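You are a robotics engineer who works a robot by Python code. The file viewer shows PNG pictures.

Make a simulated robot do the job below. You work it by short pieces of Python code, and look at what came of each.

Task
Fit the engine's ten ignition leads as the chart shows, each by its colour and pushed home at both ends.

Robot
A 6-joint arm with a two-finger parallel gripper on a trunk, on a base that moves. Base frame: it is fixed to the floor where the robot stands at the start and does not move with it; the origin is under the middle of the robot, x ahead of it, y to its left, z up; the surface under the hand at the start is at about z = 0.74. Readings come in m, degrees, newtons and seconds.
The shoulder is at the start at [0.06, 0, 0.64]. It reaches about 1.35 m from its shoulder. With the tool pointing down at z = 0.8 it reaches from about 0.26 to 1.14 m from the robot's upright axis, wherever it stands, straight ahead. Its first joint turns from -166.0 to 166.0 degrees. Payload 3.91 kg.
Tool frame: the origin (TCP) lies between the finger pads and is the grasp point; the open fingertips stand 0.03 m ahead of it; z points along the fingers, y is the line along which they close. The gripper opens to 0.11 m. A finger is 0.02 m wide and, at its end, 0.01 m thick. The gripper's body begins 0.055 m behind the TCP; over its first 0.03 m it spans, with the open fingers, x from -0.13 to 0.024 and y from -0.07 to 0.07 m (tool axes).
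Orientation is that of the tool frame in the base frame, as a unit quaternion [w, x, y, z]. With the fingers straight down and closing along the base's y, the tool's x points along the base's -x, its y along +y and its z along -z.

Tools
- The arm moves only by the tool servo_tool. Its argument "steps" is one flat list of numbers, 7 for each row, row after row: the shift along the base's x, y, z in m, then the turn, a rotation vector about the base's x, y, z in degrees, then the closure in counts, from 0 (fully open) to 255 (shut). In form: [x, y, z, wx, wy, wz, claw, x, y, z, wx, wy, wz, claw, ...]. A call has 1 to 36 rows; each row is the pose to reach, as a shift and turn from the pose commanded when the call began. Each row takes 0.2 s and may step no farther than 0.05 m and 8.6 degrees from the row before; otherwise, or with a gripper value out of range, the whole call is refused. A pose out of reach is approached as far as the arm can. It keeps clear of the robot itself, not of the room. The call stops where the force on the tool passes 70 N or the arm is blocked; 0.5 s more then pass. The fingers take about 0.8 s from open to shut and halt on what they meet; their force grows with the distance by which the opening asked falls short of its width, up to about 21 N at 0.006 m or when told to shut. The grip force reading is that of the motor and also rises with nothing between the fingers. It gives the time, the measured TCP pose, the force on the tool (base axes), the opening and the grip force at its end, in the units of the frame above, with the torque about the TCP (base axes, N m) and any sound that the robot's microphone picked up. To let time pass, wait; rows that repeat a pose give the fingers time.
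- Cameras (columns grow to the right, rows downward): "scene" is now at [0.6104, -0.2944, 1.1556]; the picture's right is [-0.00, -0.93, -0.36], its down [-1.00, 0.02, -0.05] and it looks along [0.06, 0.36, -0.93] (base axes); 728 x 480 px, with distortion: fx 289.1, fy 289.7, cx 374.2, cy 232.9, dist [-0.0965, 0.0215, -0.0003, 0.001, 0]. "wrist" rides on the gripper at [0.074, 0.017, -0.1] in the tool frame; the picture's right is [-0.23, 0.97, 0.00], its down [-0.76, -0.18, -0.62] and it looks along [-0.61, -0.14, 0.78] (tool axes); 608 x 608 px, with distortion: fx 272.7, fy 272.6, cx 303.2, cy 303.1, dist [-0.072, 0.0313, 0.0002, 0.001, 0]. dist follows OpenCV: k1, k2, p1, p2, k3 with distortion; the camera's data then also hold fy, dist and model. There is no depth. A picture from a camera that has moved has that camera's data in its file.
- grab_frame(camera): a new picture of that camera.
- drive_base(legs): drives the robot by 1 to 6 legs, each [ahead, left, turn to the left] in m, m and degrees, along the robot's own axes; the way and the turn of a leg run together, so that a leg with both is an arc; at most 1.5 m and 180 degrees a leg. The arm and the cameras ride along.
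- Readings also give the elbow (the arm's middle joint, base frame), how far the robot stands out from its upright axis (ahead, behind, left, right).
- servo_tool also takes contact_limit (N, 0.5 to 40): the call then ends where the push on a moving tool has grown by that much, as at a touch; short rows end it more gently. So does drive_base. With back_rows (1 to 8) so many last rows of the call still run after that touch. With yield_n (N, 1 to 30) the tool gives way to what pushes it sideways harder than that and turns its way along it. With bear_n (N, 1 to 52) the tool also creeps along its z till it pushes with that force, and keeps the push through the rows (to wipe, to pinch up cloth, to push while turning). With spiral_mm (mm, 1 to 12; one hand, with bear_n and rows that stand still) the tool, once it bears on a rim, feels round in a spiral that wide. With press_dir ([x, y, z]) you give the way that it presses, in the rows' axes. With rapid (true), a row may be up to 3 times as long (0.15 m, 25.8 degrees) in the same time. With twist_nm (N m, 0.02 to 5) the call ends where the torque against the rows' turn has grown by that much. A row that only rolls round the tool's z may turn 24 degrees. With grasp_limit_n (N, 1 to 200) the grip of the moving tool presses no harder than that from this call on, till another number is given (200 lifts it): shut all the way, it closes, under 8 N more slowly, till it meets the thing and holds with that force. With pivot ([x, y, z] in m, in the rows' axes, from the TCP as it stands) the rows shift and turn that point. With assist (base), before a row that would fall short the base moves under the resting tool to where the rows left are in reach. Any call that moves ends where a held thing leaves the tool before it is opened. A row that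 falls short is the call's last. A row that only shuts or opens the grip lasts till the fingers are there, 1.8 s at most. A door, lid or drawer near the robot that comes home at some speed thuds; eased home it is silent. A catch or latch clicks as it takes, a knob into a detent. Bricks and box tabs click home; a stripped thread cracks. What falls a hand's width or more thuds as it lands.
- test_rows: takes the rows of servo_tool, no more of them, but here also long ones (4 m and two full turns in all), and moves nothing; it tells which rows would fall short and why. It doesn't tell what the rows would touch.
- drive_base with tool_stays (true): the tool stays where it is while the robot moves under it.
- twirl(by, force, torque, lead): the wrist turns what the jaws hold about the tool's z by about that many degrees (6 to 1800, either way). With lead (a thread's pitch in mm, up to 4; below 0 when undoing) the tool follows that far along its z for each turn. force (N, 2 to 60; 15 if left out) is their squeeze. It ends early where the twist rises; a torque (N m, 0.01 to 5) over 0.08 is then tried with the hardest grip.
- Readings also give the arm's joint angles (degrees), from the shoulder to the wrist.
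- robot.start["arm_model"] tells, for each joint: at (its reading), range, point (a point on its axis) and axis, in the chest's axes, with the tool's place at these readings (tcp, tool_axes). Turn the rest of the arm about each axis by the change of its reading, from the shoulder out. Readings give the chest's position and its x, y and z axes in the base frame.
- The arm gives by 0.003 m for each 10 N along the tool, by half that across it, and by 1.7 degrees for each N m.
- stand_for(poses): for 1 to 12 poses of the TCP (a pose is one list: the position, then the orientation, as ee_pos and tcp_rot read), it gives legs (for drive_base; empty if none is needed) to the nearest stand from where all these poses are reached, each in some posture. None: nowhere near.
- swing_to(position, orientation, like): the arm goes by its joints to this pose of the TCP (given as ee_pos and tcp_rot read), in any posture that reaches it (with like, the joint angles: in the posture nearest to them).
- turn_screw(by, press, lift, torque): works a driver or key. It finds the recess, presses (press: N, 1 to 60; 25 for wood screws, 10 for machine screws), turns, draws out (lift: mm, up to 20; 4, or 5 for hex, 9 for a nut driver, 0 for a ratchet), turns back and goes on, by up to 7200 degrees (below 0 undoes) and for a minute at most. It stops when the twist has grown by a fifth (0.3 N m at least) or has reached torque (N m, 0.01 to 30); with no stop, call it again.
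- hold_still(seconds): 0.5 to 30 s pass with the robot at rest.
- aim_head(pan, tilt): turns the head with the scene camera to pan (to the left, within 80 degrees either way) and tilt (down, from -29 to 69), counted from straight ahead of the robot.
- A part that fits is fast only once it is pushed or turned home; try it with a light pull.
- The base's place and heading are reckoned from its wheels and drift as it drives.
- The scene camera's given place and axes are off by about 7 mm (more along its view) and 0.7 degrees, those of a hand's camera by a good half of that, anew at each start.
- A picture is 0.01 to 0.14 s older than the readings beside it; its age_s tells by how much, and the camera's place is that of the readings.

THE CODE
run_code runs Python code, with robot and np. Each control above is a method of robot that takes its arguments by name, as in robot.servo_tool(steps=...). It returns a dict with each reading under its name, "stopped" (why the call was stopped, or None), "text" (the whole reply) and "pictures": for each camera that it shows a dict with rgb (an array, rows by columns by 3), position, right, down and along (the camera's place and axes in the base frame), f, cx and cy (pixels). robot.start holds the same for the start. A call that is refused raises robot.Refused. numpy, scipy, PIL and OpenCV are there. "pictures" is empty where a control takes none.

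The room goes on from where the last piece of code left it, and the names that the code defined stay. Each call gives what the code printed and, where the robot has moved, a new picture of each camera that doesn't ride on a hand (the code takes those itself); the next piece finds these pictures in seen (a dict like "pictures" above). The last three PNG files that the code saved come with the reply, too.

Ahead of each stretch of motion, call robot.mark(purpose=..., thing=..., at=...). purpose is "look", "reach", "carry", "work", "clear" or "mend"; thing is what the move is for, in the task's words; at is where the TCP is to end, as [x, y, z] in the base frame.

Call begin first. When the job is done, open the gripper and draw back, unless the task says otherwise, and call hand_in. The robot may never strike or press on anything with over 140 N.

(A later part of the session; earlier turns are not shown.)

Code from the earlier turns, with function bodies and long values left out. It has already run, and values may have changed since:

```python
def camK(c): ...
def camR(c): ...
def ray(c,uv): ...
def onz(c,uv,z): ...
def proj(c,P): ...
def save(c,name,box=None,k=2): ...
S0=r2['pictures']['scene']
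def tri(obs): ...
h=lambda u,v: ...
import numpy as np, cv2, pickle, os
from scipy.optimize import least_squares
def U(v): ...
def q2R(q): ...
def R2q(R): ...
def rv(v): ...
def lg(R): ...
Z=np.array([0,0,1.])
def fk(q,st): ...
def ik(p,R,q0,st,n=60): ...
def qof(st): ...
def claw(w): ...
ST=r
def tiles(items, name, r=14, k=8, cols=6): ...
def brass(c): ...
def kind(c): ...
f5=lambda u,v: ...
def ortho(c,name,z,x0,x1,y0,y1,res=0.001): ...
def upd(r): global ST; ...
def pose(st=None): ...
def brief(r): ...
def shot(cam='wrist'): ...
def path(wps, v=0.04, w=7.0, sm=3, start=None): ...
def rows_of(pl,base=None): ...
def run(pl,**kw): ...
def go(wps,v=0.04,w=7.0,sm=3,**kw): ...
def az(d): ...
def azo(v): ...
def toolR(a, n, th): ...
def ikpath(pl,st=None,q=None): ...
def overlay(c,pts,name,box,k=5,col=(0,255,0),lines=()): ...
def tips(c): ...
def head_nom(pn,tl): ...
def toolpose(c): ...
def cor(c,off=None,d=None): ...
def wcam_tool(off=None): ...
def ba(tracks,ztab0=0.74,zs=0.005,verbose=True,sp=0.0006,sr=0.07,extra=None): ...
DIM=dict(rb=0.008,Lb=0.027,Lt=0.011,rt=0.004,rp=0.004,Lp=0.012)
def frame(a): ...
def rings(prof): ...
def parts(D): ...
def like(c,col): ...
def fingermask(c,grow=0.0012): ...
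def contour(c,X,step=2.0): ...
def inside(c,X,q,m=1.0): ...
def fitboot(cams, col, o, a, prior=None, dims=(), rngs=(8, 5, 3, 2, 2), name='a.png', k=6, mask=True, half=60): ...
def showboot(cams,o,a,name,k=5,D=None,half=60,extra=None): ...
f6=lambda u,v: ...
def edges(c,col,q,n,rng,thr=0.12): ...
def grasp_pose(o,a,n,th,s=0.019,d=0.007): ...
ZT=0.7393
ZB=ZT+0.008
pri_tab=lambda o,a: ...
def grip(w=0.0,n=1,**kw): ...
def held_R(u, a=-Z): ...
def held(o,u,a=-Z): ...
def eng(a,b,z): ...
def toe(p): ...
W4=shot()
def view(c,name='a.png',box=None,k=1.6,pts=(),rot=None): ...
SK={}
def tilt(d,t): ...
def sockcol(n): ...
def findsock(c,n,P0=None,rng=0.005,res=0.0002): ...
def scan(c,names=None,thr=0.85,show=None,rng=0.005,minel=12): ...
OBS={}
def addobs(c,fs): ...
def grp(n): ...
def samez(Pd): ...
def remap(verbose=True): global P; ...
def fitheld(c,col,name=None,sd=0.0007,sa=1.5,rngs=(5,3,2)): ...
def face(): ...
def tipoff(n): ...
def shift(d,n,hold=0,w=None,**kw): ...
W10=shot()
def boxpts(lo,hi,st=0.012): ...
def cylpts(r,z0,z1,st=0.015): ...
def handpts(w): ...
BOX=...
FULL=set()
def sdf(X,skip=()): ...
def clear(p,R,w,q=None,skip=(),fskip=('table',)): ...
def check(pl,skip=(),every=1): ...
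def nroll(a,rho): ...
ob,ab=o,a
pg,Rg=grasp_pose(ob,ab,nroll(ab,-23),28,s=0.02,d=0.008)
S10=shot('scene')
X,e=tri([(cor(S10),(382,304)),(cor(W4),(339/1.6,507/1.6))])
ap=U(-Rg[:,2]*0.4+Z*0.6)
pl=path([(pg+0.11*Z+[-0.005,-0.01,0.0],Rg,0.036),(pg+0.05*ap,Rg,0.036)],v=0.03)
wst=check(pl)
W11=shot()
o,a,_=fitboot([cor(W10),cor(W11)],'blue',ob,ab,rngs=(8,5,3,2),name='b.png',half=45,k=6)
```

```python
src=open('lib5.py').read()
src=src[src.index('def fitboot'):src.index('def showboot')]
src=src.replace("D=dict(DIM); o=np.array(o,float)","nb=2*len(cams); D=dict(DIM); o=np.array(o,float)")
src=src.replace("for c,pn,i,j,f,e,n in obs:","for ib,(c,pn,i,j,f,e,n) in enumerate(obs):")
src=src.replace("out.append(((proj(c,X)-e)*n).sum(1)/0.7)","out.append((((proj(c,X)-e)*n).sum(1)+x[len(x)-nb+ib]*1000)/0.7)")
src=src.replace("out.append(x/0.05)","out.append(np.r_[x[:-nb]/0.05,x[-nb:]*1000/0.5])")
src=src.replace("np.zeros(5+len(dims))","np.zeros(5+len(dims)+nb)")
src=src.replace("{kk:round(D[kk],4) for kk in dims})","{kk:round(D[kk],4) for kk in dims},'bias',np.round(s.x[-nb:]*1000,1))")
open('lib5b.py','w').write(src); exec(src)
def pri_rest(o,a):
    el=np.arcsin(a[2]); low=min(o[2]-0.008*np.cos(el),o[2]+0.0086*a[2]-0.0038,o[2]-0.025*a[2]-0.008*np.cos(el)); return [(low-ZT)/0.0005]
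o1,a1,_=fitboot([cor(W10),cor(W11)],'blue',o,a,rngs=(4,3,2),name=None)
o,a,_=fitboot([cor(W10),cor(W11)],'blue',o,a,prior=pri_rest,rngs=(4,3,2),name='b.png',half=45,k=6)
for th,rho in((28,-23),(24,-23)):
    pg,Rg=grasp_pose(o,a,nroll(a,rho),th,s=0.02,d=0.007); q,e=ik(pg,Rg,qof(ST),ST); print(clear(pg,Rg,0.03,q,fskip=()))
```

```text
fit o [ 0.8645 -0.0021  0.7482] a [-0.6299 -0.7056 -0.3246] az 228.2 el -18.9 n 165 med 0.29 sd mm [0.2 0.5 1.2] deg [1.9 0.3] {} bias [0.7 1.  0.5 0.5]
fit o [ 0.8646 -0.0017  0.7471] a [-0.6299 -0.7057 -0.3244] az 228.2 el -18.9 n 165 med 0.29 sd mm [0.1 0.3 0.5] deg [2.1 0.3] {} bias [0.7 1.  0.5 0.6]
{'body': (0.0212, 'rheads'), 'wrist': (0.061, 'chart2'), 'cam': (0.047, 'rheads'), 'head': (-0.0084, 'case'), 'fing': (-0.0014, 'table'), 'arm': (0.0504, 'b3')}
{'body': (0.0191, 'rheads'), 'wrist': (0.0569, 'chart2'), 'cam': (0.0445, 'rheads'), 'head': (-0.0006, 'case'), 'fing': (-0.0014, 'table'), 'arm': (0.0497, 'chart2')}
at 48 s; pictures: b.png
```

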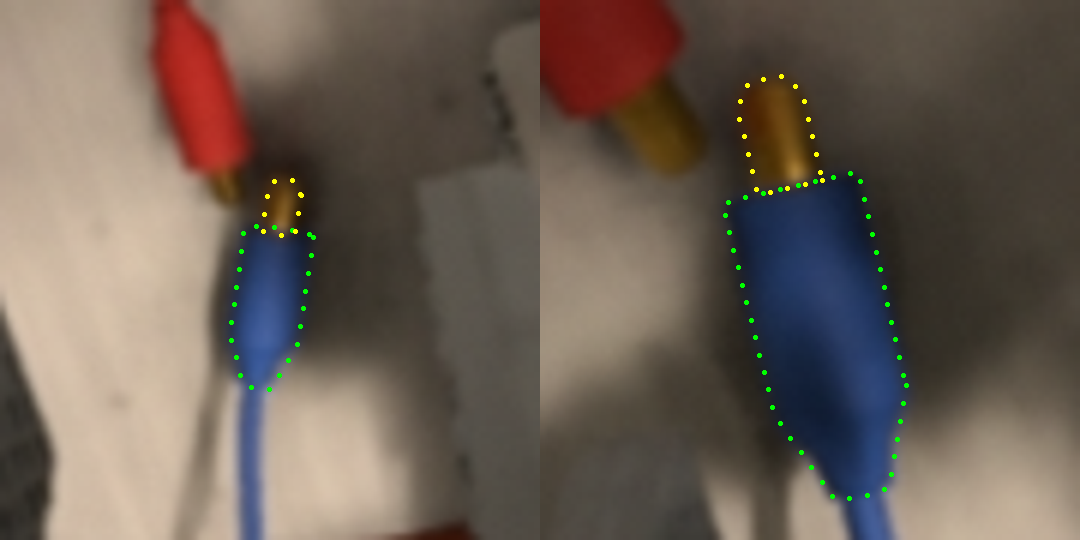

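```python
ob,ab=o,a
a_=rv(Z*np.radians(-5))@ab; mid=ob-ab*0.014
pg,Rg=grasp_pose(mid+a_*0.014,a_,nroll(a_,-21),21,s=0.022,d=0.0055)
pl=path([(pg+0.02*ap,Rg,0.03),(pg,Rg,0.028,0.008)],v=0.015,sm=2)
wst=check(pl); print(clear(pg,Rg,0.028,fskip=())['fing'])
HO=(ob-pg)@Rg; HO[1]=0; HA=ab@Rg; HA[1]=0; HA=U(HA); print(HO,HA)
for u in (115,125,135):
    ph,Rh=held(SK['b4'],u); q,e=ik(ph,Rh,[-35,40,50,-47,90,93],ST); print(u,np.round(q),e,clear(ph,Rh,0.016,q,skip=('b4',)))
if min(v[0] for v in wst.values())>0.004:
    r=run(pl,contact_limit=5); W12=shot()
    o,a,_=fitboot([cor(W12)],'blue',ob,ab,prior=lambda o,a:pri_rest(o,a)+[(a[2]-ab[2])/0.05],rngs=(8,5,3,2),name='b.png',half=80,k=5)
```

```text
rows 7 clear {'body': (0.0143, 'rheads', 6), 'wrist': (0.0615, 'chart', 6), 'cam': (0.032, 'rheads', 6), 'head': (0.008, 'case', 6), 'fing': (0.0314, 'rheads', 6), 'arm': (0.0552, 'chart2', 6)} | joint room [161.0, 87.0, 67.0, 153.0, 24.0, 112.0] ikerr 0.0001 max step 2.0 q end [3.0, 31.0, 80.0, 11.0, 86.0, -56.0]
(0.0016, 'table')
[0.0126 0.     0.0324] [0.9434 0.     0.3316]
115 [-38.  46.  50. -69. 100. 100.] 4.967821732459797e-06 {'body': (0.0199, 'b2'), 'wrist': (0.0609, 'lheads'), 'cam': (0.0326, 'lcov'), 'head': (0.0887, 'b2'), 'fing': (0.0188, 'r4'), 'arm': (0.0593, 'r2')}
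125 [-38.  41.  59. -70.  90. 101.] 8.086348264110598e-06 {'body': (0.0186, 'b2'), 'wrist': (0.0491, 'lheads'), 'cam': (0.0158, 'lcov'), 'head': (0.089, 'b2'), 'fing': (0.0182, 'r4'), 'arm': (0.0639, 'r2')}
135 [-38.  37.  67. -73.  79. 101.] 2.0307230443787537e-05 {'body': (0.0178, 'b2'), 'wrist': (0.0413, 'lheads'), 'cam': (0.0041, 'lcov'), 'head': (0.0911, 'b2'), 'fing': (0.0189, 'r4'), 'arm': (0.0599, 'r2')}
t 50.7 stop None p [0.8817, 0.0018, 0.7757] F [1.0, 0.2, 0.5] T [0.0, 0.01, 0.04] w 0.0281 0.0 q [2.6, 30.8, 0.0, 79.9, 11.1, 85.4, -55.5] out [1.067, 0.304, 0.305, 0.305]
  >> joints allow a turn about the tool's z of: [220.0, -110.0]
fit o [ 0.8648 -0.0022  0.747 ] a [-0.6383 -0.7254 -0.2577] az 228.7 el -14.9 n 138 med 0.24 sd mm [0.1 0.3 0.5] deg [1.6 0.2] {} bias [-0.   0.5]
at 51 s; pictures: scene, b.png
```

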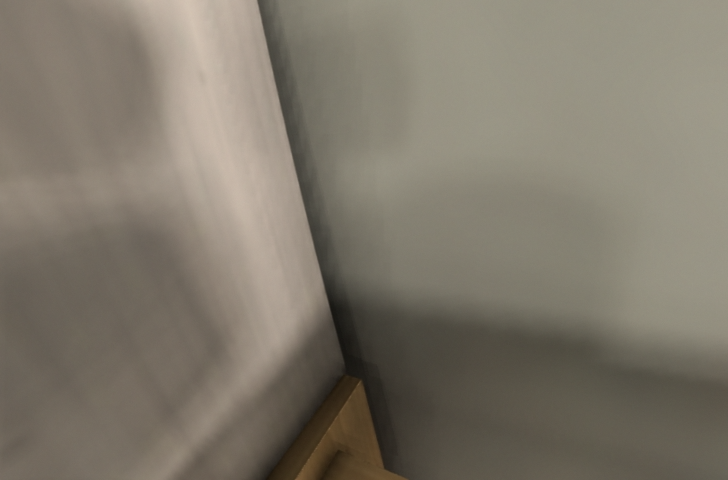

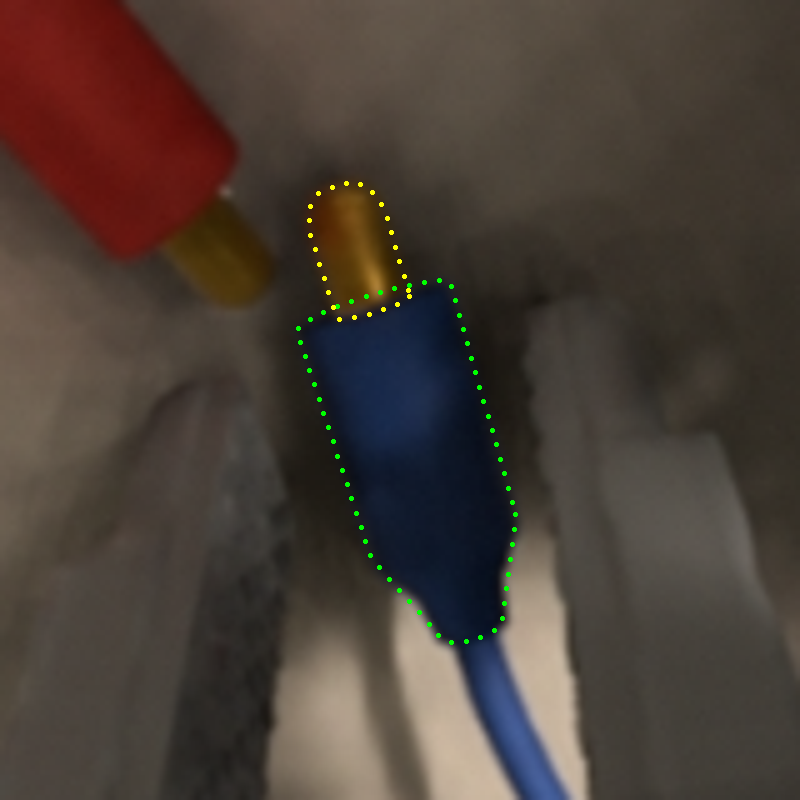

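```python
o,a,_=fitboot([cor(W10),cor(W11),cor(W12)],'blue',o,a,prior=pri_rest,rngs=(3,2),name=None)
def sethand(o,a,c):
    global HO,HA
    p,R=toolpose(c); HO=(o-p)@R; HA=a@R; print('before closing',HO,HA); HO[1]=0; HA[1]=0; HA=U(HA); print('theta',np.degrees(np.arcsin(HA[2])))
sethand(o,a,W12)
r=grip(0.0); W13=shot(); ho,ha=fitheld(W13,'blue','a.png',sd=0.001,sa=3)
```

```text
fit o [ 0.8647 -0.002   0.7469] a [-0.6366 -0.7207 -0.2745] az 228.5 el -15.9 n 289 med 0.35 sd mm [0.1 0.2 0.5] deg [1.7 0.2] {} bias [0.7 0.9 0.4 0.6 0.  0.6]
before closing [0.0133 0.0003 0.0308] [ 0.9574 -0.0655  0.2812]
theta 16.36700066060593
t 51.2 stop None p [0.8816, 0.0022, 0.7756] F [-0.6, -0.1, 0.7] T [-0.02, 0.04, 0.01] w 0.0152 20.6 q [2.5, 30.9, 0.0, 79.8, 11.1, 85.5, -55.4] out [1.067, 0.304, 0.305, 0.305]
  >> mean force: [-0.32, -0.1, 0.98] | joints allow a turn about the tool's z of: [220.0, -110.0]
fit o [ 0.8644 -0.002   0.7471] a [-0.6981 -0.6626 -0.2712] az 223.5 el -15.7 n 62 med 0.22 sd mm [0.2 0.4 0.9] deg [1.9 0.5] {} bias [-0.4  0.4]
in tool [0.0138 0.0003 0.0306] [0.9515 0.0143 0.3074] shift mm (a,n,y) [0.3 0.3 0.3] lean [-1.5  0.8]
at 51 s; pictures: scene, a.png
```

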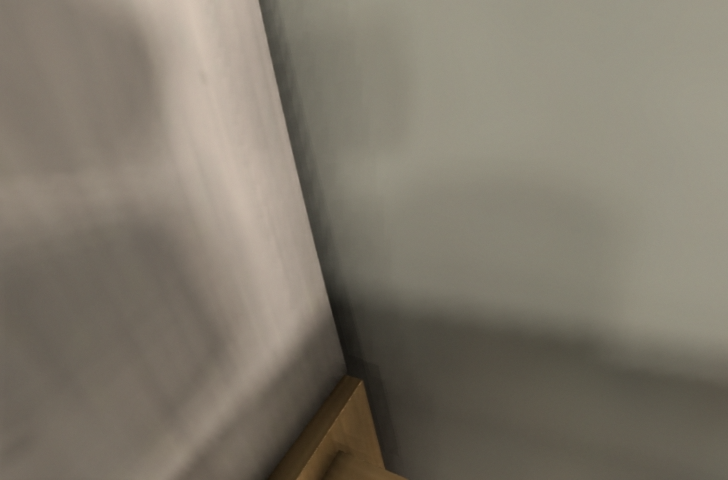

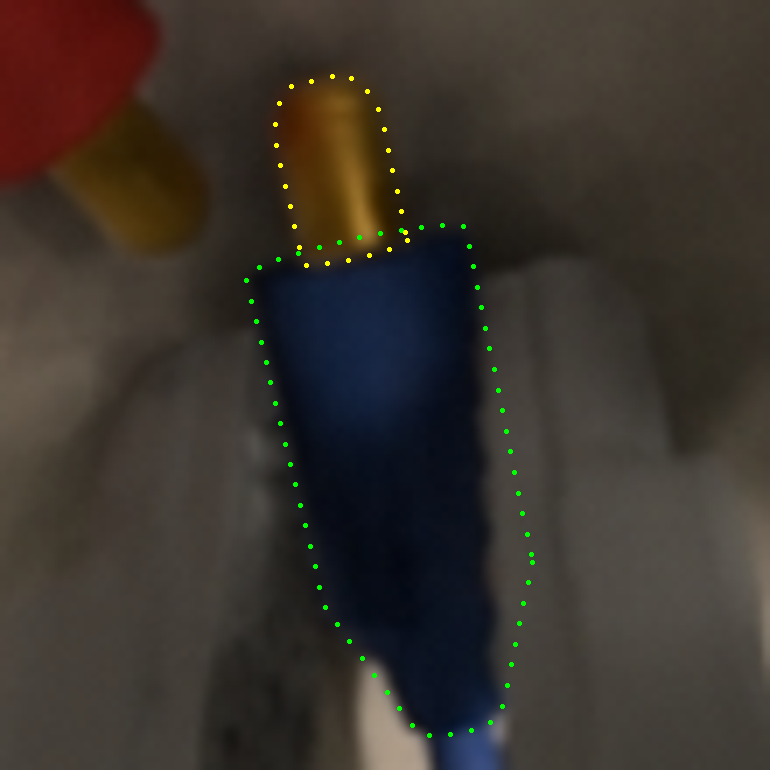

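```python
HO=np.array([0.0137,0,0.0306]); HA=U([0.955,0,0.297])
def heldp(o,xh,pitch):
    # boot pointing toward azimuth xh, tipped down by pitch; hand above / on that side
    t=np.radians(pitch); a=az(xh)*np.cos(t)-Z*np.sin(t); n=az(xh)*np.sin(t)+Z*np.cos(t); nt=U(-Z-HA*(-Z@HA))
    R=np.c_[a,n,np.cross(a,n)]@np.c_[HA,nt,np.cross(HA,nt)].T
    return np.array(o,float)-R@HO,R
UU=118
robot.mark(purpose='carry',thing='blue lead from tower 4 to blue plug of cylinder 4',at=held(SK['b4'],UU)[0].tolist())
p,R=pose()
pl=path([(p+0.06*ap,R,0),(p+[-0.005,-0.02,0.17],R,0),(*heldp(eng(0.08,-0.21,1.04),210,25),0),(*heldp(eng(0.0,-0.05,1.10),170,45),0),(*heldp(eng(0.04,0.14,1.08),135,70),0),(*held(SK['b4']+[0,0,0.09],UU),0)],v=0.04,w=6.5)
wst=check(pl)
if min(v[0] for v in wst.values())>0.004:
    r=run(pl); W14=shot(); fs,it=scan(W14,rng=0.012,thr=0.8); view(W14,'a.png',(0,0,608,420),2,[list(SK.values())])
```

```text
rows 29 clear {'body': (0.0169, 'rheads', 0), 'wrist': (0.0632, 'chart', 0), 'cam': (0.0344, 'rheads', 0), 'head': (0.0159, 'case', 0), 'fing': (0.0399, 'rheads', 0), 'arm': (0.0565, 'chart2', 0)} | joint room [126.0, 73.0, 41.0, 91.0, 15.0, 81.0] ikerr 0.0000 max step 9.0 q end [-38.0, 45.0, 43.0, -73.0, 100.0, 91.0]
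t 58.4 stop None p [0.9411, 0.4411, 1.0288] F [0.0, 0.2, 0.0] T [0.01, 0.0, 0.02] w 0.015 20.6 q [-37.9, 44.6, 0.0, 43.4, -72.8, 100.1, 91.3] out [0.972, 0.304, 0.683, 0.305]
  >> joints allow a turn about the tool's z of: [80.0, -260.0]
{}
at 59 s; pictures: scene, a.png
```

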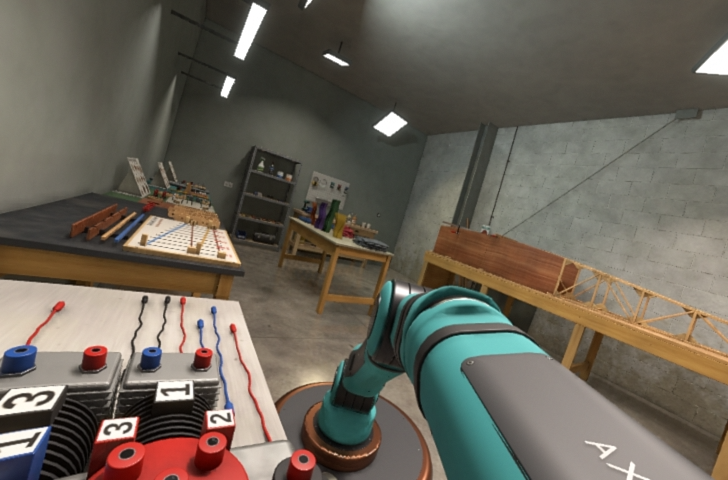

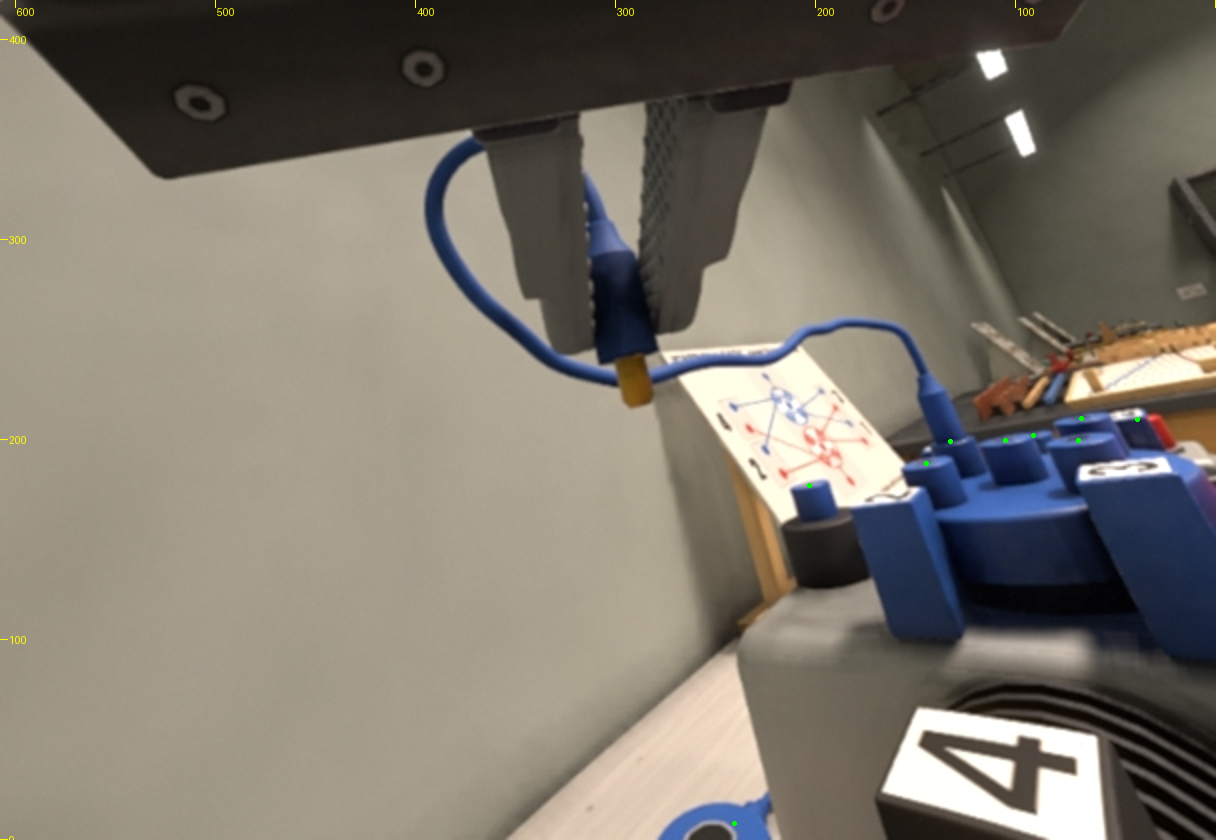

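```python
S14=shot('scene'); fs,it=scan(S14,rng=0.008); addobs(S14,fs)
def model(x):
    c=np.array([x[0],x[1],0]); a=az(x[2]); b=az(x[2]+90); d,t,zt,cc,zc,pe,zp,m1,m2,dp=x[3:]
    M={}
    for n,i,j,k in [('B4',1,1,-1),('B2',1,1,1),('Bc',1,0,0),('B3',1,-1,1),('B1',1,-1,-1),('R1',-1,1,1),('R3',-1,1,-1),('Rc',-1,0,0),('R4',-1,-1,1),('R2',-1,-1,-1)]: M[n]=c+a*(i*d+j*t)+b*k*t+Z*zt
    M['cB']=c+a*cc+Z*zc; M['cR']=c-a*cc+Z*zc
    for n,s,m,k in [('b3',-1,m1,1),('r3',-1,m1,-1),('b1',-1,-m2,1),('r1',-1,-m2,-1),('b4',1,m2,1),('r4',1,m2,-1),('b2',1,-m1,1),('r2',1,-m1,-1)]: M[n]=c+a*(m+k*dp)+b*s*pe+Z*zp
    return M
XM=np.array([0.784,0.253,-20,.0675,.03,.9446,.17,.938,.222,.914,.055,.069,.032])
def fitmodel(verbose=True):
    global XM
    keys=sorted({tuple(np.round(c['tcp'][0],4)) for o in OBS.values() for c,_ in o})
    cams={}
    for n,o in OBS.items():
        for c,uv in o: cams.setdefault(id(c),[c,[],[],keys.index(tuple(np.round(c['tcp'][0],4)))]); cams[id(c)][1].append(n); cams[id(c)][2].append(uv)
    def res(x):
        M=model(x[:13]); D=x[13:].reshape(-1,6); o=[(D/np.r_[[.0006]*3,[np.radians(.07)]*3]).ravel()]
        for c,ns,uv,k in cams.values(): o.append(((proj(cor(c,d=D[k]),np.array([M[n] for n in ns]))-np.array(uv))/0.4).ravel())
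        return np.concatenate(o)
    s=least_squares(res,np.r_[XM,np.zeros(6*len(keys))],loss='soft_l1',f_scale=2,x_scale=0.01,max_nfev=20); XM=s.x[:13]; M=model(XM); D=s.x[13:].reshape(-1,6)
    print('model',XM,'cost %.1f'%s.cost)
    if verbose:
        for c,ns,uv,k in cams.values(): print(c.get('n'),dict(zip(ns,np.round(np.linalg.norm(proj(cor(c,d=D[k]),np.array([M[n] for n in ns]))-np.array(uv),axis=1),1).tolist())),np.round(D[k][:3]*1e3,1))
    SK.update(M)
for k,v in {'b4':(147,315),'r4':(106,484),'b2':(75,642),'r2':(38,806),'cR':(149,1211)}.items(): print(k,proj(cor(S0),SK[k]),f5(*v))
fitmodel()
for k in ['b4','r4','b2','r2','cR']: print(k,proj(cor(S0),SK[k]),toe(SK[k]))
view(W14,'a.png',(180,0,320,60),8,[[SK['b4']],SK['b4']+0.0105*np.array([az(x) for x in range(0,360,15)]),SK['b4']+0.0046*np.array([az(x) for x in range(0,360,30)])])
```

```text
{'R3': (0.97, [-4.0, 0.2]), 'R2': (0.97, [-4.4, 0.8]), 'b3': (0.91, [-3.6, -1.6]), 'r3': (0.9, [-3.8, -1.6]), 'b1': (0.88, [-4.4, -1.4]), 'r1': (0.87, [-4.8, -1.8])}
b4 [51.7052 62.4574] (49.0, 62.6)
r4 [43.7752 96.7101] (40.800000000000004, 96.39999999999999)
b2 [ 36.4578 128.8498] (34.6, 128.0)
r2 [ 29.1087 162.0341] (27.200000000000003, 160.79999999999998)
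cR [ 50.4258 239.9962] (49.4, 241.79999999999998)
model [  0.784    0.2538 -19.416    0.0683   0.0296   0.9444   0.172    0.9374   0.2222   0.914    0.0526   0.0715   0.032 ] cost 16.8
None {'B4': 0.2, 'B1': 0.1, 'R3': 0.4, 'R2': 0.3, 'b3': 0.2, 'r3': 0.2, 'b1': 0.2, 'r1': 0.1, 'cB': 0.4} [-0.1 -0.   0.2]
None {'B4': 0.3, 'b3': 0.2, 'r3': 0.2, 'b1': 0.3, 'r1': 0.2, 'cB': 0.2} [-0.1  0.1  0.2]
11 {'B4': 0.3, 'B1': 0.3, 'b3': 0.4, 'B2': 0.2, 'Bc': 0.1, 'cB': 0.6} [-0.5  0.8  0.1]
13 {'B4': 0.2, 'B1': 0.2, 'B2': 0.3, 'Bc': 0.1, 'B3': 0.1} [-0.1 -0.3  0.3]
23 {'R3': 0.3, 'R2': 0.5, 'b3': 0.1, 'r3': 0.2, 'b1': 0.2, 'r1': 0.3} [ 2.3 -0.5 -0.6]
8 {'b3': 0.2, 'r3': 0.1, 'b1': 0.1, 'r1': 0.2} [-0.3  0.  -0.2]
None {'r3': 0.2} [-0.1 -0.   0.2]
17 {'r3': 0.2, 'b1': 0.1} [-0.1  0.1 -0. ]
b4 [49.3897 62.6279] [0.1009 0.2271 0.914 ]
r4 [41.7036 96.7438] [0.0369 0.2264 0.914 ]
b2 [ 34.7098 128.2472] [-0.0232  0.2258  0.914 ]
r2 [ 27.5488 161.3587] [-0.0873  0.2252  0.914 ]
cR [ 50.3938 242.2314] [-0.1723  0.0021  0.9374]
at 60 s; pictures: a.png
```

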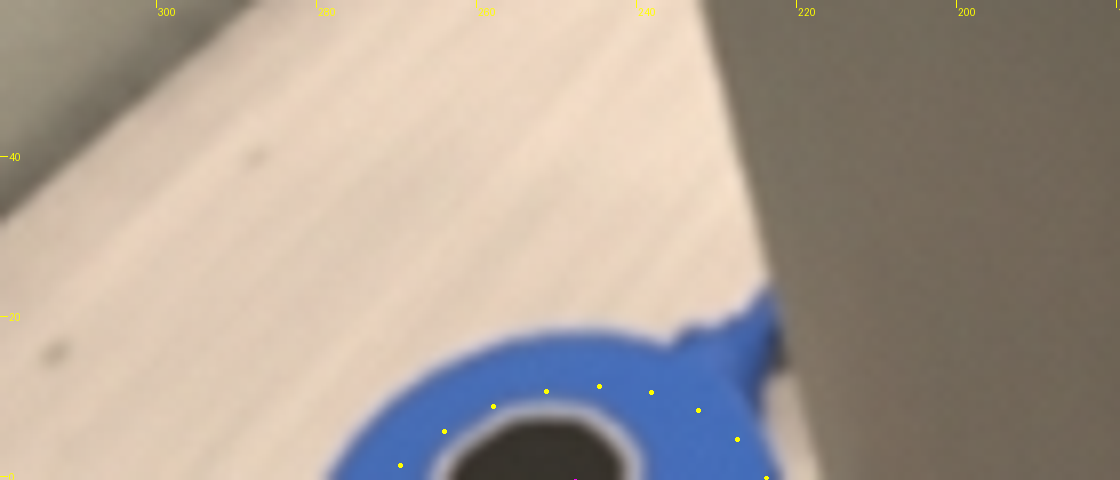

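```python
SL=onz(cor(W14),(252.8,-0.3),SK['b4'][2]); print(SL-SK['b4'])
r=go([(*held(SL+[0,0,0.058],UU),0)],v=0.02,sm=2)
W15=shot(); f=findsock(W15,'b4',SL,rng=0.007); print(f)
print(tri([(cor(W14),(252.8,-0.3)),(cor(W15),f[0])])[0]-SK['b4'])
ho,ha=fitheld(W15,'blue','b.png',sd=0.001,sa=3)
view(W15,'a.png',(60,20,400,300),3.4,[list(SK.values()),SL+f[2]+0.0105*np.array([az(x) for x in range(0,360,15)]),SL+f[2]+0.0046*np.array([az(x) for x in range(0,360,30)])])
```

```text
[ 0.0021 -0.0048  0.    ]
t 61.5 stop None p [0.9456, 0.4482, 0.9929] F [-0.9, -0.1, 0.0] T [0.01, 0.02, 0.01] w 0.0149 20.7 q [-38.1, 45.1, 0.0, 46.0, -72.3, 99.2, 94.4] out [0.976, 0.304, 0.688, 0.305]
  >> joints allow a turn about the tool's z of: [70.0, -260.0]
(array([264.5999, 111.8759]), 0.9290577173233032, array([0.0002, 0.0034, 0.    ]))
[ 0.0042 -0.0082 -0.0021]
fit o [0.9573 0.4259 0.9708] a [ 0.021  -0.0183 -0.9996] az 318.9 el -88.4 n 56 med 0.09 sd mm [0.3 0.9 0.2] deg [2.1 0.6] {} bias [-0.5 -0.1]
in tool [ 0.0136 -0.0001  0.0306] [0.9473 0.011  0.3203] shift mm (a,n,y) [-0.1 -0.  -0.1] lean [-1.4  0.6]
at 62 s; pictures: scene, b.png, a.png
```

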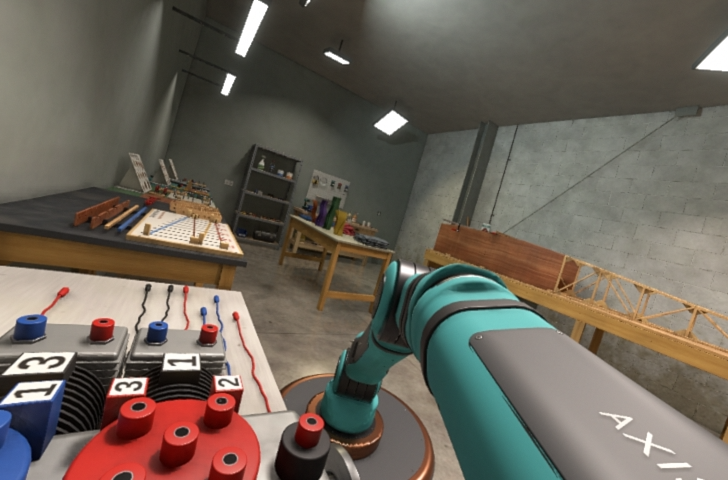

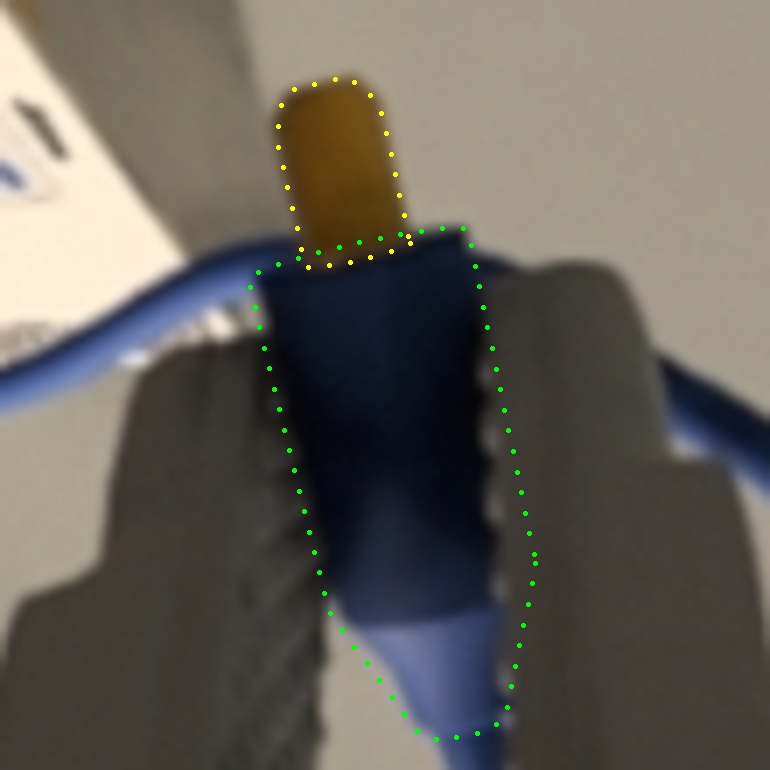

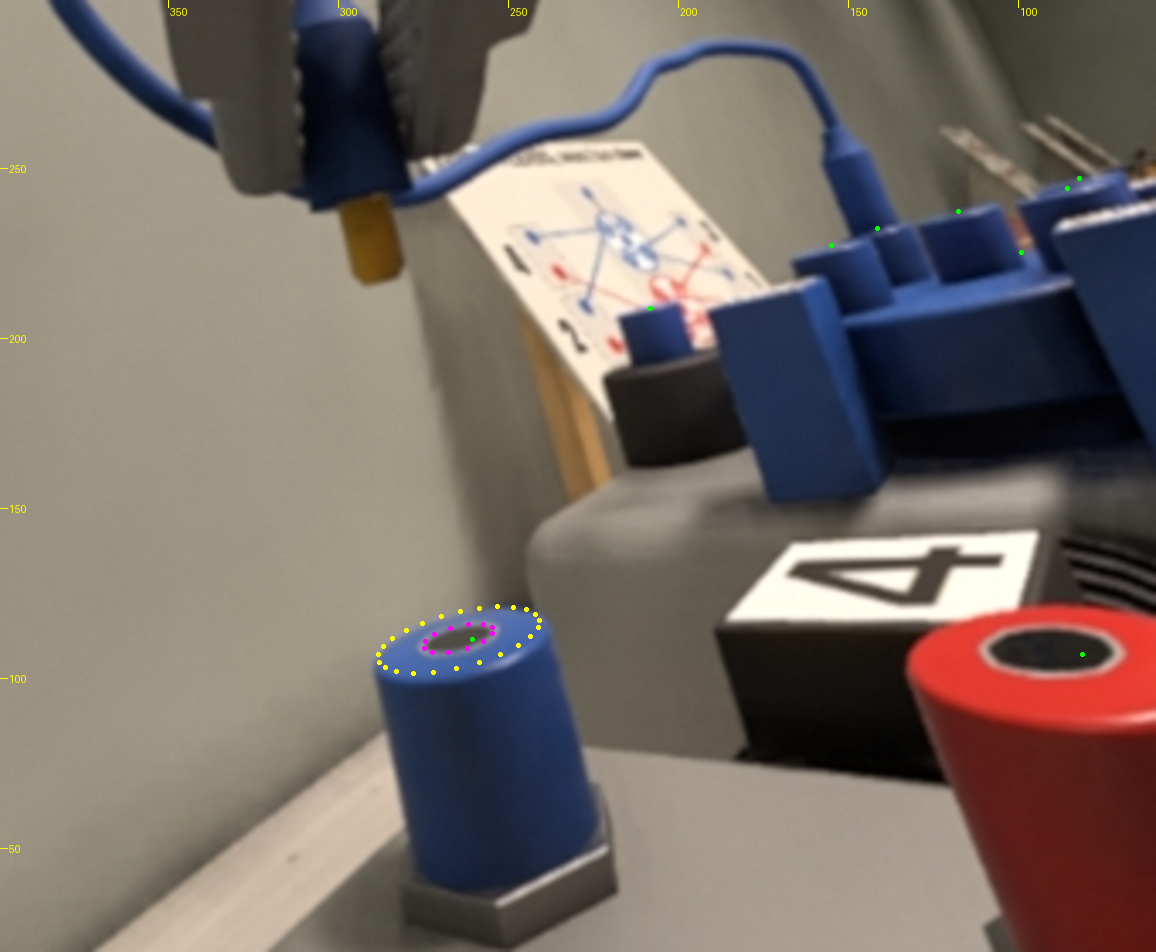

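```python
def localfix(cams,rng=0.008,thr=0.85,minel=9,manual=()):
    ob=[]
    for c in cams:
        fs,_=scan(c,[n for n in SK if n not in FULL],rng=rng,thr=thr,minel=minel)
        ob+=[(c,n,f[0]) for n,f in fs.items()]
    ob+=list(manual)
    def res(x):
        o=[x[:3]/0.0025,x[3:6]/np.radians(0.1),x[6:9]/0.001]
        for c,n,uv in ob:
            d=x[:6]+(np.r_[x[6:9],0,0,0] if kind(c)=='scene' else 0)
            o.append((proj(cor(c,d=d),SK[n])-uv)/0.5)
        return np.concatenate(o)
    s=least_squares(res,np.zeros(9),loss='soft_l1',f_scale=2,x_scale=0.001)
    sd=np.sqrt(np.diag(np.linalg.inv(s.jac.T@s.jac)))
    print('true minus read, mm',np.round(s.x[:3]*1e3,1),'sd',np.round(sd[:3]*1e3,1),'rot',np.round(np.degrees(s.x[3:6]),2),'res',np.round(np.abs(s.fun[9:]).reshape(-1,2).max(1)*0.5,1))
    return s.x[:3]
S15=shot('scene')
d=localfix([W15]); d=localfix([S15]); d=localfix([W15,S15]); print(SK['b4']-d-face())
d14=localfix([S14],manual=[(W14,'b4',np.array((252.8,-0.3)))])
```

```text
{'b4': (0.93, [2.2, -1.2]), 'r4': (0.96, [2.0, -1.4])}
true minus read, mm [-2.1  0.9 -0.2] sd [0.2 0.5 0.2] rot [-0.   -0.01 -0.01] res [0.1 0.1]
{'R3': (0.97, [-1.8, 3.2]), 'Rc': (0.97, [-1.8, 3.4]), 'R4': (0.97, [-2.0, 3.4]), 'R2': (0.97, [-1.8, 3.2]), 'cR': (0.97, [-3.2, 2.4]), 'r3': (0.85, [-2.2, 2.8])}
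true minus read, mm [ 1.4 -3.1 -0.3] sd [1.  1.1 1.2] rot [-0.01 -0.06  0.02] res [0.1 0.3 0.1 0.2 1.  0.2]
{'b4': (0.93, [2.2, -1.2]), 'r4': (0.96, [2.0, -1.4])}
{'R3': (0.97, [-1.8, 3.2]), 'Rc': (0.97, [-1.8, 3.4]), 'R4': (0.97, [-2.0, 3.4]), 'R2': (0.97, [-1.8, 3.2]), 'cR': (0.97, [-3.2, 2.4]), 'r3': (0.85, [-2.2, 2.8])}
true minus read, mm [-2.1  0.4 -0.3] sd [0.2 0.5 0.2] rot [-0.02 -0.06  0.09] res [0.4 0.3 0.2 0.3 0.3 0.2 1.  0. ]
[ 0.0003  0.0026 -0.0565]
{'R3': (0.97, [-3.0, 0.0]), 'R2': (0.97, [-3.6, 0.0]), 'cR': (0.96, [-5.0, -0.2]), 'b3': (0.91, [-3.2, -1.2]), 'r3': (0.9, [-3.6, -1.6]), 'b1': (0.88, [-4.0, -1.6]), 'r1': (0.87, [-4.6, -1.8])}
true minus read, mm [ 0.3 -1.  -3.6] sd [0.5 0.9 0.6] rot [-0.07 -0.03  0.1 ] res [0.5 0.2 0.9 0.4 0.2 0.  0.2 0.1]
at 62 s; pictures: none, as the robot has not moved
```

```python
d=localfix([W15]); HO=np.array([0.0136,0,0.0306]); HA=U([0.951,0,0.308])
robot.mark(purpose='work',thing='blue lead into blue plug of cylinder 4',at=held(SK['b4'],UU)[0].tolist())
r=go([(*held(SK['b4']-d+[0,0,0.018],UU),0)],v=0.02,sm=2)
W16=shot(); print(np.round((face()-(SK['b4']-d))*1e3,1))
def showpin(c,n,d,name='a.png'):
    p,R=toolpose(c); tip=p+R@(HO+HA*DIM['Lp']); s=SK[n]-d; u,v=np.round(proj(cor(c),tip)).astype(int)
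    view(c,name,(u-70,v-70,u+70,v+60),6,[[tip,tip-0.004*Z,tip-0.008*Z],s+0.011*np.array([az(x) for x in range(0,360,20)]),[s]])
showpin(W16,'b4',d)
```

```text
{'b4': (0.93, [2.2, -1.2]), 'r4': (0.96, [2.0, -1.4])}
true minus read, mm [-2.1  0.9 -0.2] sd [0.2 0.5 0.2] rot [-0.   -0.01 -0.01] res [0.1 0.1]
t 62.9 stop None p [0.9461, 0.4467, 0.954] F [0.6, 0.7, -0.7] T [-0.02, 0.03, 0.0] w 0.0149 21.0 q [-38.0, 44.9, 0.0, 50.2, -71.0, 97.5, 98.3] out [0.976, 0.304, 0.687, 0.305]
  >> joints allow a turn about the tool's z of: [70.0, -270.0]
[ 0.3 -3.3 17.5]
at 64 s; pictures: scene, a.png
```

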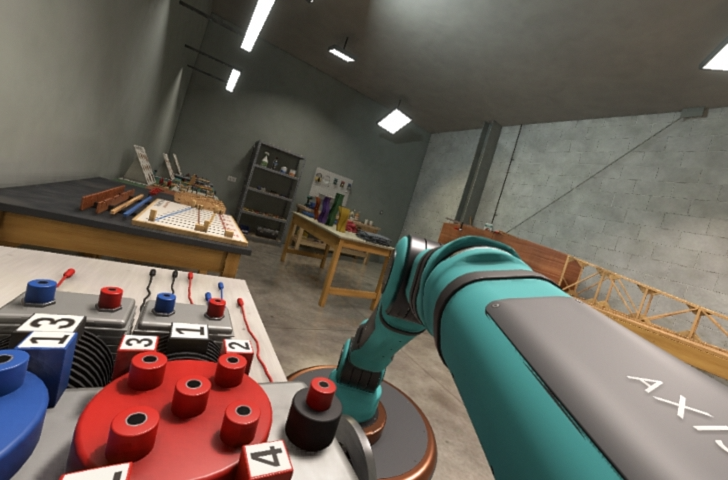

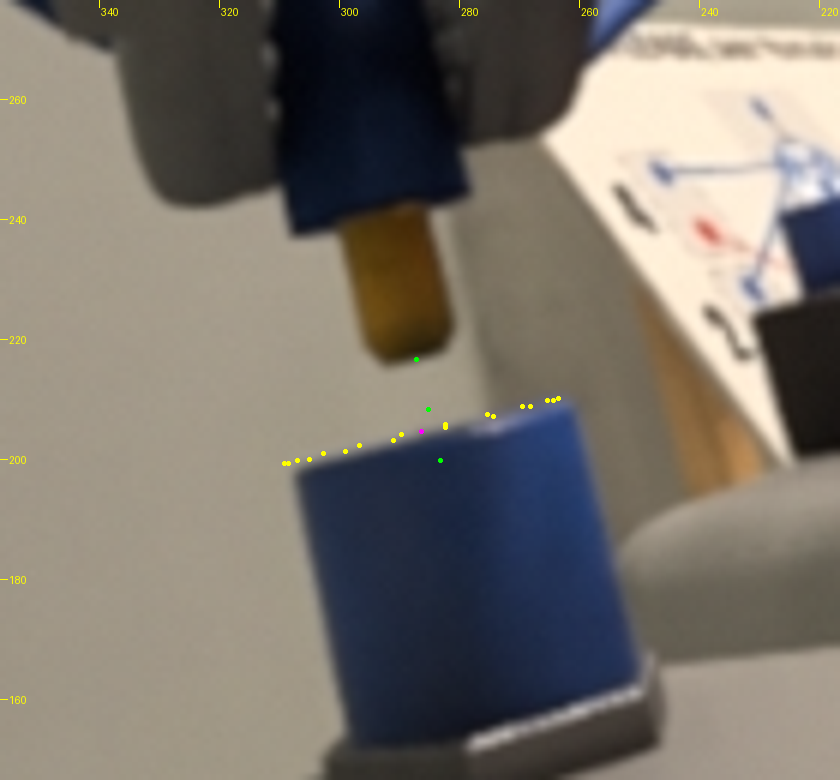

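```python
def seat(n,gap,pull=True):
    z0=pose()[0][2]
    r=shift([0,0,-(gap-0.0055)],max(2,int(np.ceil((gap-0.0055)/0.004))),contact_limit=5)
    if r['stopped']:
        print('STOPPED at gap mm',round((gap-(z0-r['ee_pos'][2]))*1e3,1)); return False
    return home(n,0.0055,pull)
def home(n,gap,pull=True):
    r=shift([0,0,-(gap+0.0085)],5,hold=1,contact_limit=24)
    if 'snap' not in r['text']: print('NO SNAP'); return False
    if pull:
        fz=r['ft_force'][2]; z=r['ee_pos'][2]; r=shift([0,0,(fz+3.5)*0.00054],3,hold=2); print('rose mm',round((r['ee_pos'][2]-z)*1e3,1))
    FULL.add(n); return True
ok=seat('b4',0.018)
W17=shot(); view(W17,'a.png',(200,150,400,350),4)
```

```text
t 65.2 stop stopped in row 4: the force on the tool changed by as much as was asked; the commanded pose now lies on the row's line, as far along as the tool got p [0.946, 0.4491, 0.9483] F [0.5, 2.2, -0.3] T [0.08, 0.05, 0.01] w 0.0149 21.5 q [-38.1, 45.0, 0.0, 50.8, -70.8, 97.3, 98.9] out [0.976, 0.304, 0.688, 0.305]
  >> joints allow a turn about the tool's z of: [70.0, -270.0] | stopped in row 4: the force on the tool changed by as much as was asked; the commanded pose now lies on the row's line, as far along as the tool got
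STOPPED at gap mm 12.3
at 65 s; pictures: scene, a.png
```

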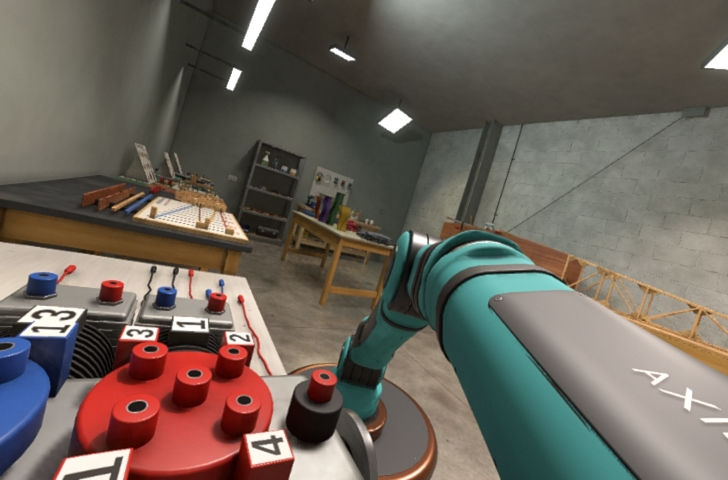

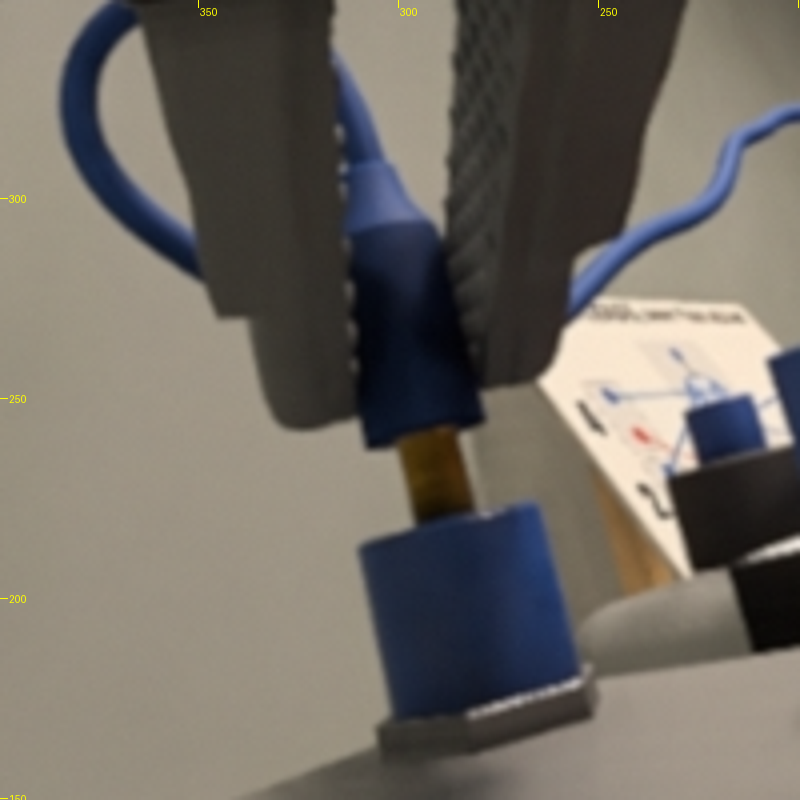

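```python
dd=az(100)*0.0017
r=upd(robot.servo_tool(steps=[*dd,0,0,0,255,*(dd+[0,0,-0.0025]),0,0,0,255,*(dd+[0,0,-0.005]),0,0,0,255],contact_limit=7)); brief(r)
W18=shot(); view(W18,'a.png',(230,180,370,320),4)
```

```text
t 66.1 stop None p [0.9451, 0.4504, 0.9449] F [-0.1, -1.9, 5.1] T [-0.13, -0.07, -0.02] w 0.0149 20.7 q [-38.2, 45.2, 0.0, 50.9, -71.1, 97.5, 99.1] out [0.975, 0.305, 0.689, 0.305]
  >> joints allow a turn about the tool's z of: [70.0, -270.0]
at 66 s; pictures: scene, a.png
```

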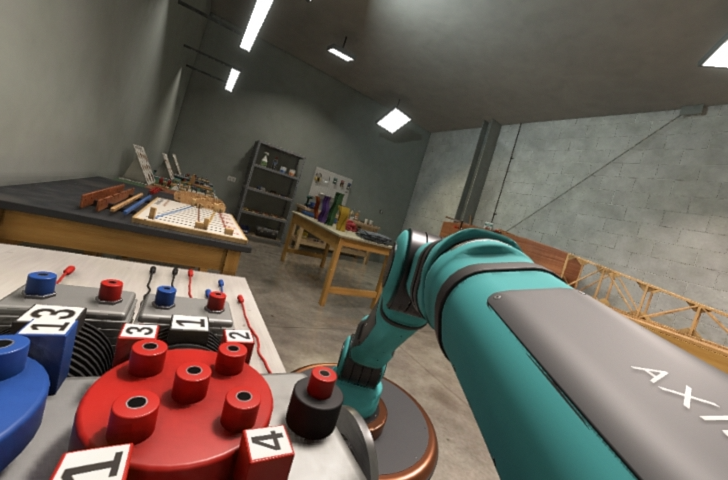

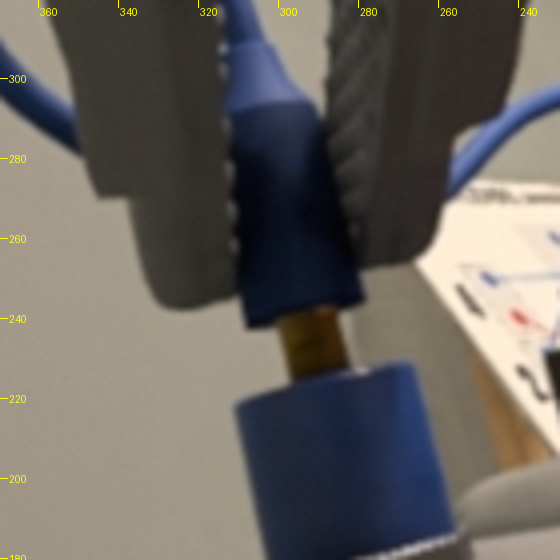

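```python
r=shift([0,-0.0007,-0.0136],5,hold=1,contact_limit=20)
W19=shot(); view(W19,'a.png',(230,180,370,320),4)
if 'snap' in r['text']:
    fz=r['ft_force'][2]; z=r['ee_pos'][2]; r=shift([0,0,(fz+3.5)*0.00054],3,hold=2); FULL.add('b4')
    W20=shot(); view(W20,'b.png',(230,180,370,320),4)
```

```text
t 67.5 stop None p [0.9441, 0.4499, 0.9365] F [2.3, -1.3, 19.2] T [-0.38, -0.18, 0.04] w 0.0149 21.2 q [-38.2, 45.3, 0.0, 51.9, -71.5, 97.1, 100.2] out [0.975, 0.305, 0.688, 0.305]
  >> joints allow a turn about the tool's z of: [70.0, -270.0] | heard: snap
t 68.6 stop None p [0.9458, 0.4501, 0.937] F [-1.2, -2.6, -9.9] T [0.12, 0.15, -0.09] w 0.0149 20.8 q [-38.1, 45.2, 0.0, 51.4, -70.5, 97.4, 99.4] out [0.976, 0.304, 0.689, 0.305]
  >> mean force: [-2.39, -2.92, -8.1] | joints allow a turn about the tool's z of: [70.0, -270.0]
at 69 s; pictures: scene, a.png, b.png
```

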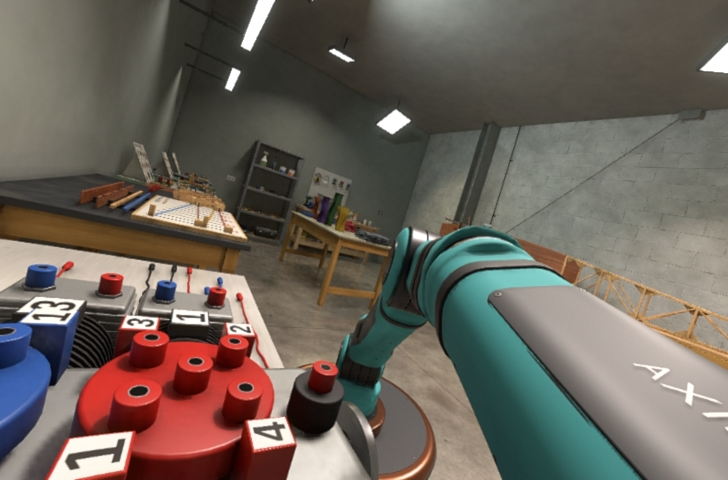

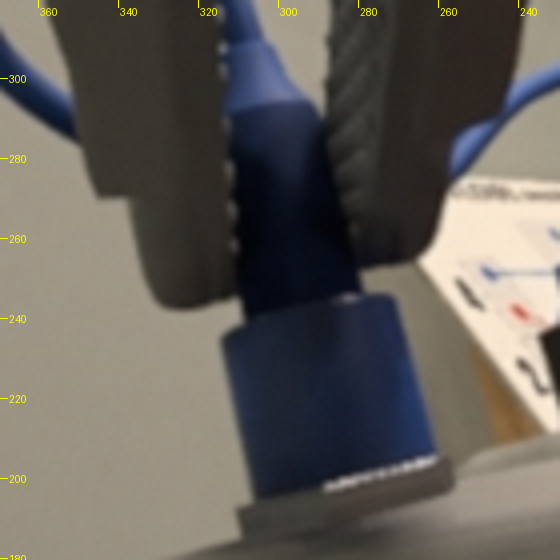

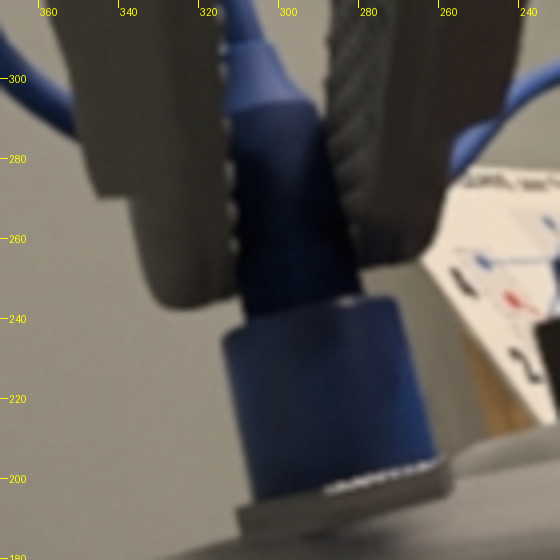

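```python
p,R=pose()
robot.mark(purpose='clear',thing='blue lead in blue plug of cylinder 4',at=(p-0.04*R[:,2]+[0,0,0.02]).tolist())
r=grip(0.032)
p,R=pose()
o8=np.array([0.4372,-0.319,ZB]); pg,Rg=grasp_pose(o8,az(252),Z,38)
robot.mark(purpose='reach',thing='second blue lead, first end',at=pg.tolist())
pl=path([(p-0.035*R[:,2]+[0,0,0.015],R,0.032),(eng(-0.02,0.24,1.06),toolR(az(135),Z,-45),0.036),(eng(-0.07,0.03,1.10),toolR(az(165),Z,-12),0.036)])
wst=check(pl,skip=('b4',))
r=run(pl); W21=shot(); view(W21,'a.png',(0,0,608,420),2,[list(SK.values())])
```

```text
t 70.0 stop None p [0.9459, 0.4505, 0.9373] F [-0.1, 0.3, 0.0] T [0.0, -0.05, 0.0] w 0.0317 0.0 q [-38.1, 45.2, 0.0, 51.3, -70.6, 97.3, 99.4] out [0.983, 0.304, 0.689, 0.305]
  >> mean force: [0.77, 0.28, -0.16] | joints allow a turn about the tool's z of: [70.0, -270.0]
rows 14 clear {'body': (0.0269, 'b2', 0), 'wrist': (0.0714, 'lheads', 0), 'cam': (0.0433, 'lcov', 0), 'head': (0.0969, 'b2', 0), 'fing': (0.0225, 'r4', 0), 'arm': (0.0675, 'r2', 0)} | joint room [123.0, 72.0, 47.0, 94.0, 17.0, 74.0] ikerr 0.0000 max step 8.0 q end [-26.0, 10.0, 75.0, -8.0, 85.0, 41.0]
t 73.3 stop None p [0.7263, 0.3038, 1.1035] F [0.0, -0.2, 0.1] T [0.0, -0.02, 0.02] w 0.0357 0.0 q [-26.7, 10.4, 0.0, 74.8, -8.1, 85.2, 42.2] out [0.821, 0.305, 0.375, 0.305]
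  >> joints allow a turn about the tool's z of: [130.0, -210.0]
at 73 s; pictures: scene, a.png
```

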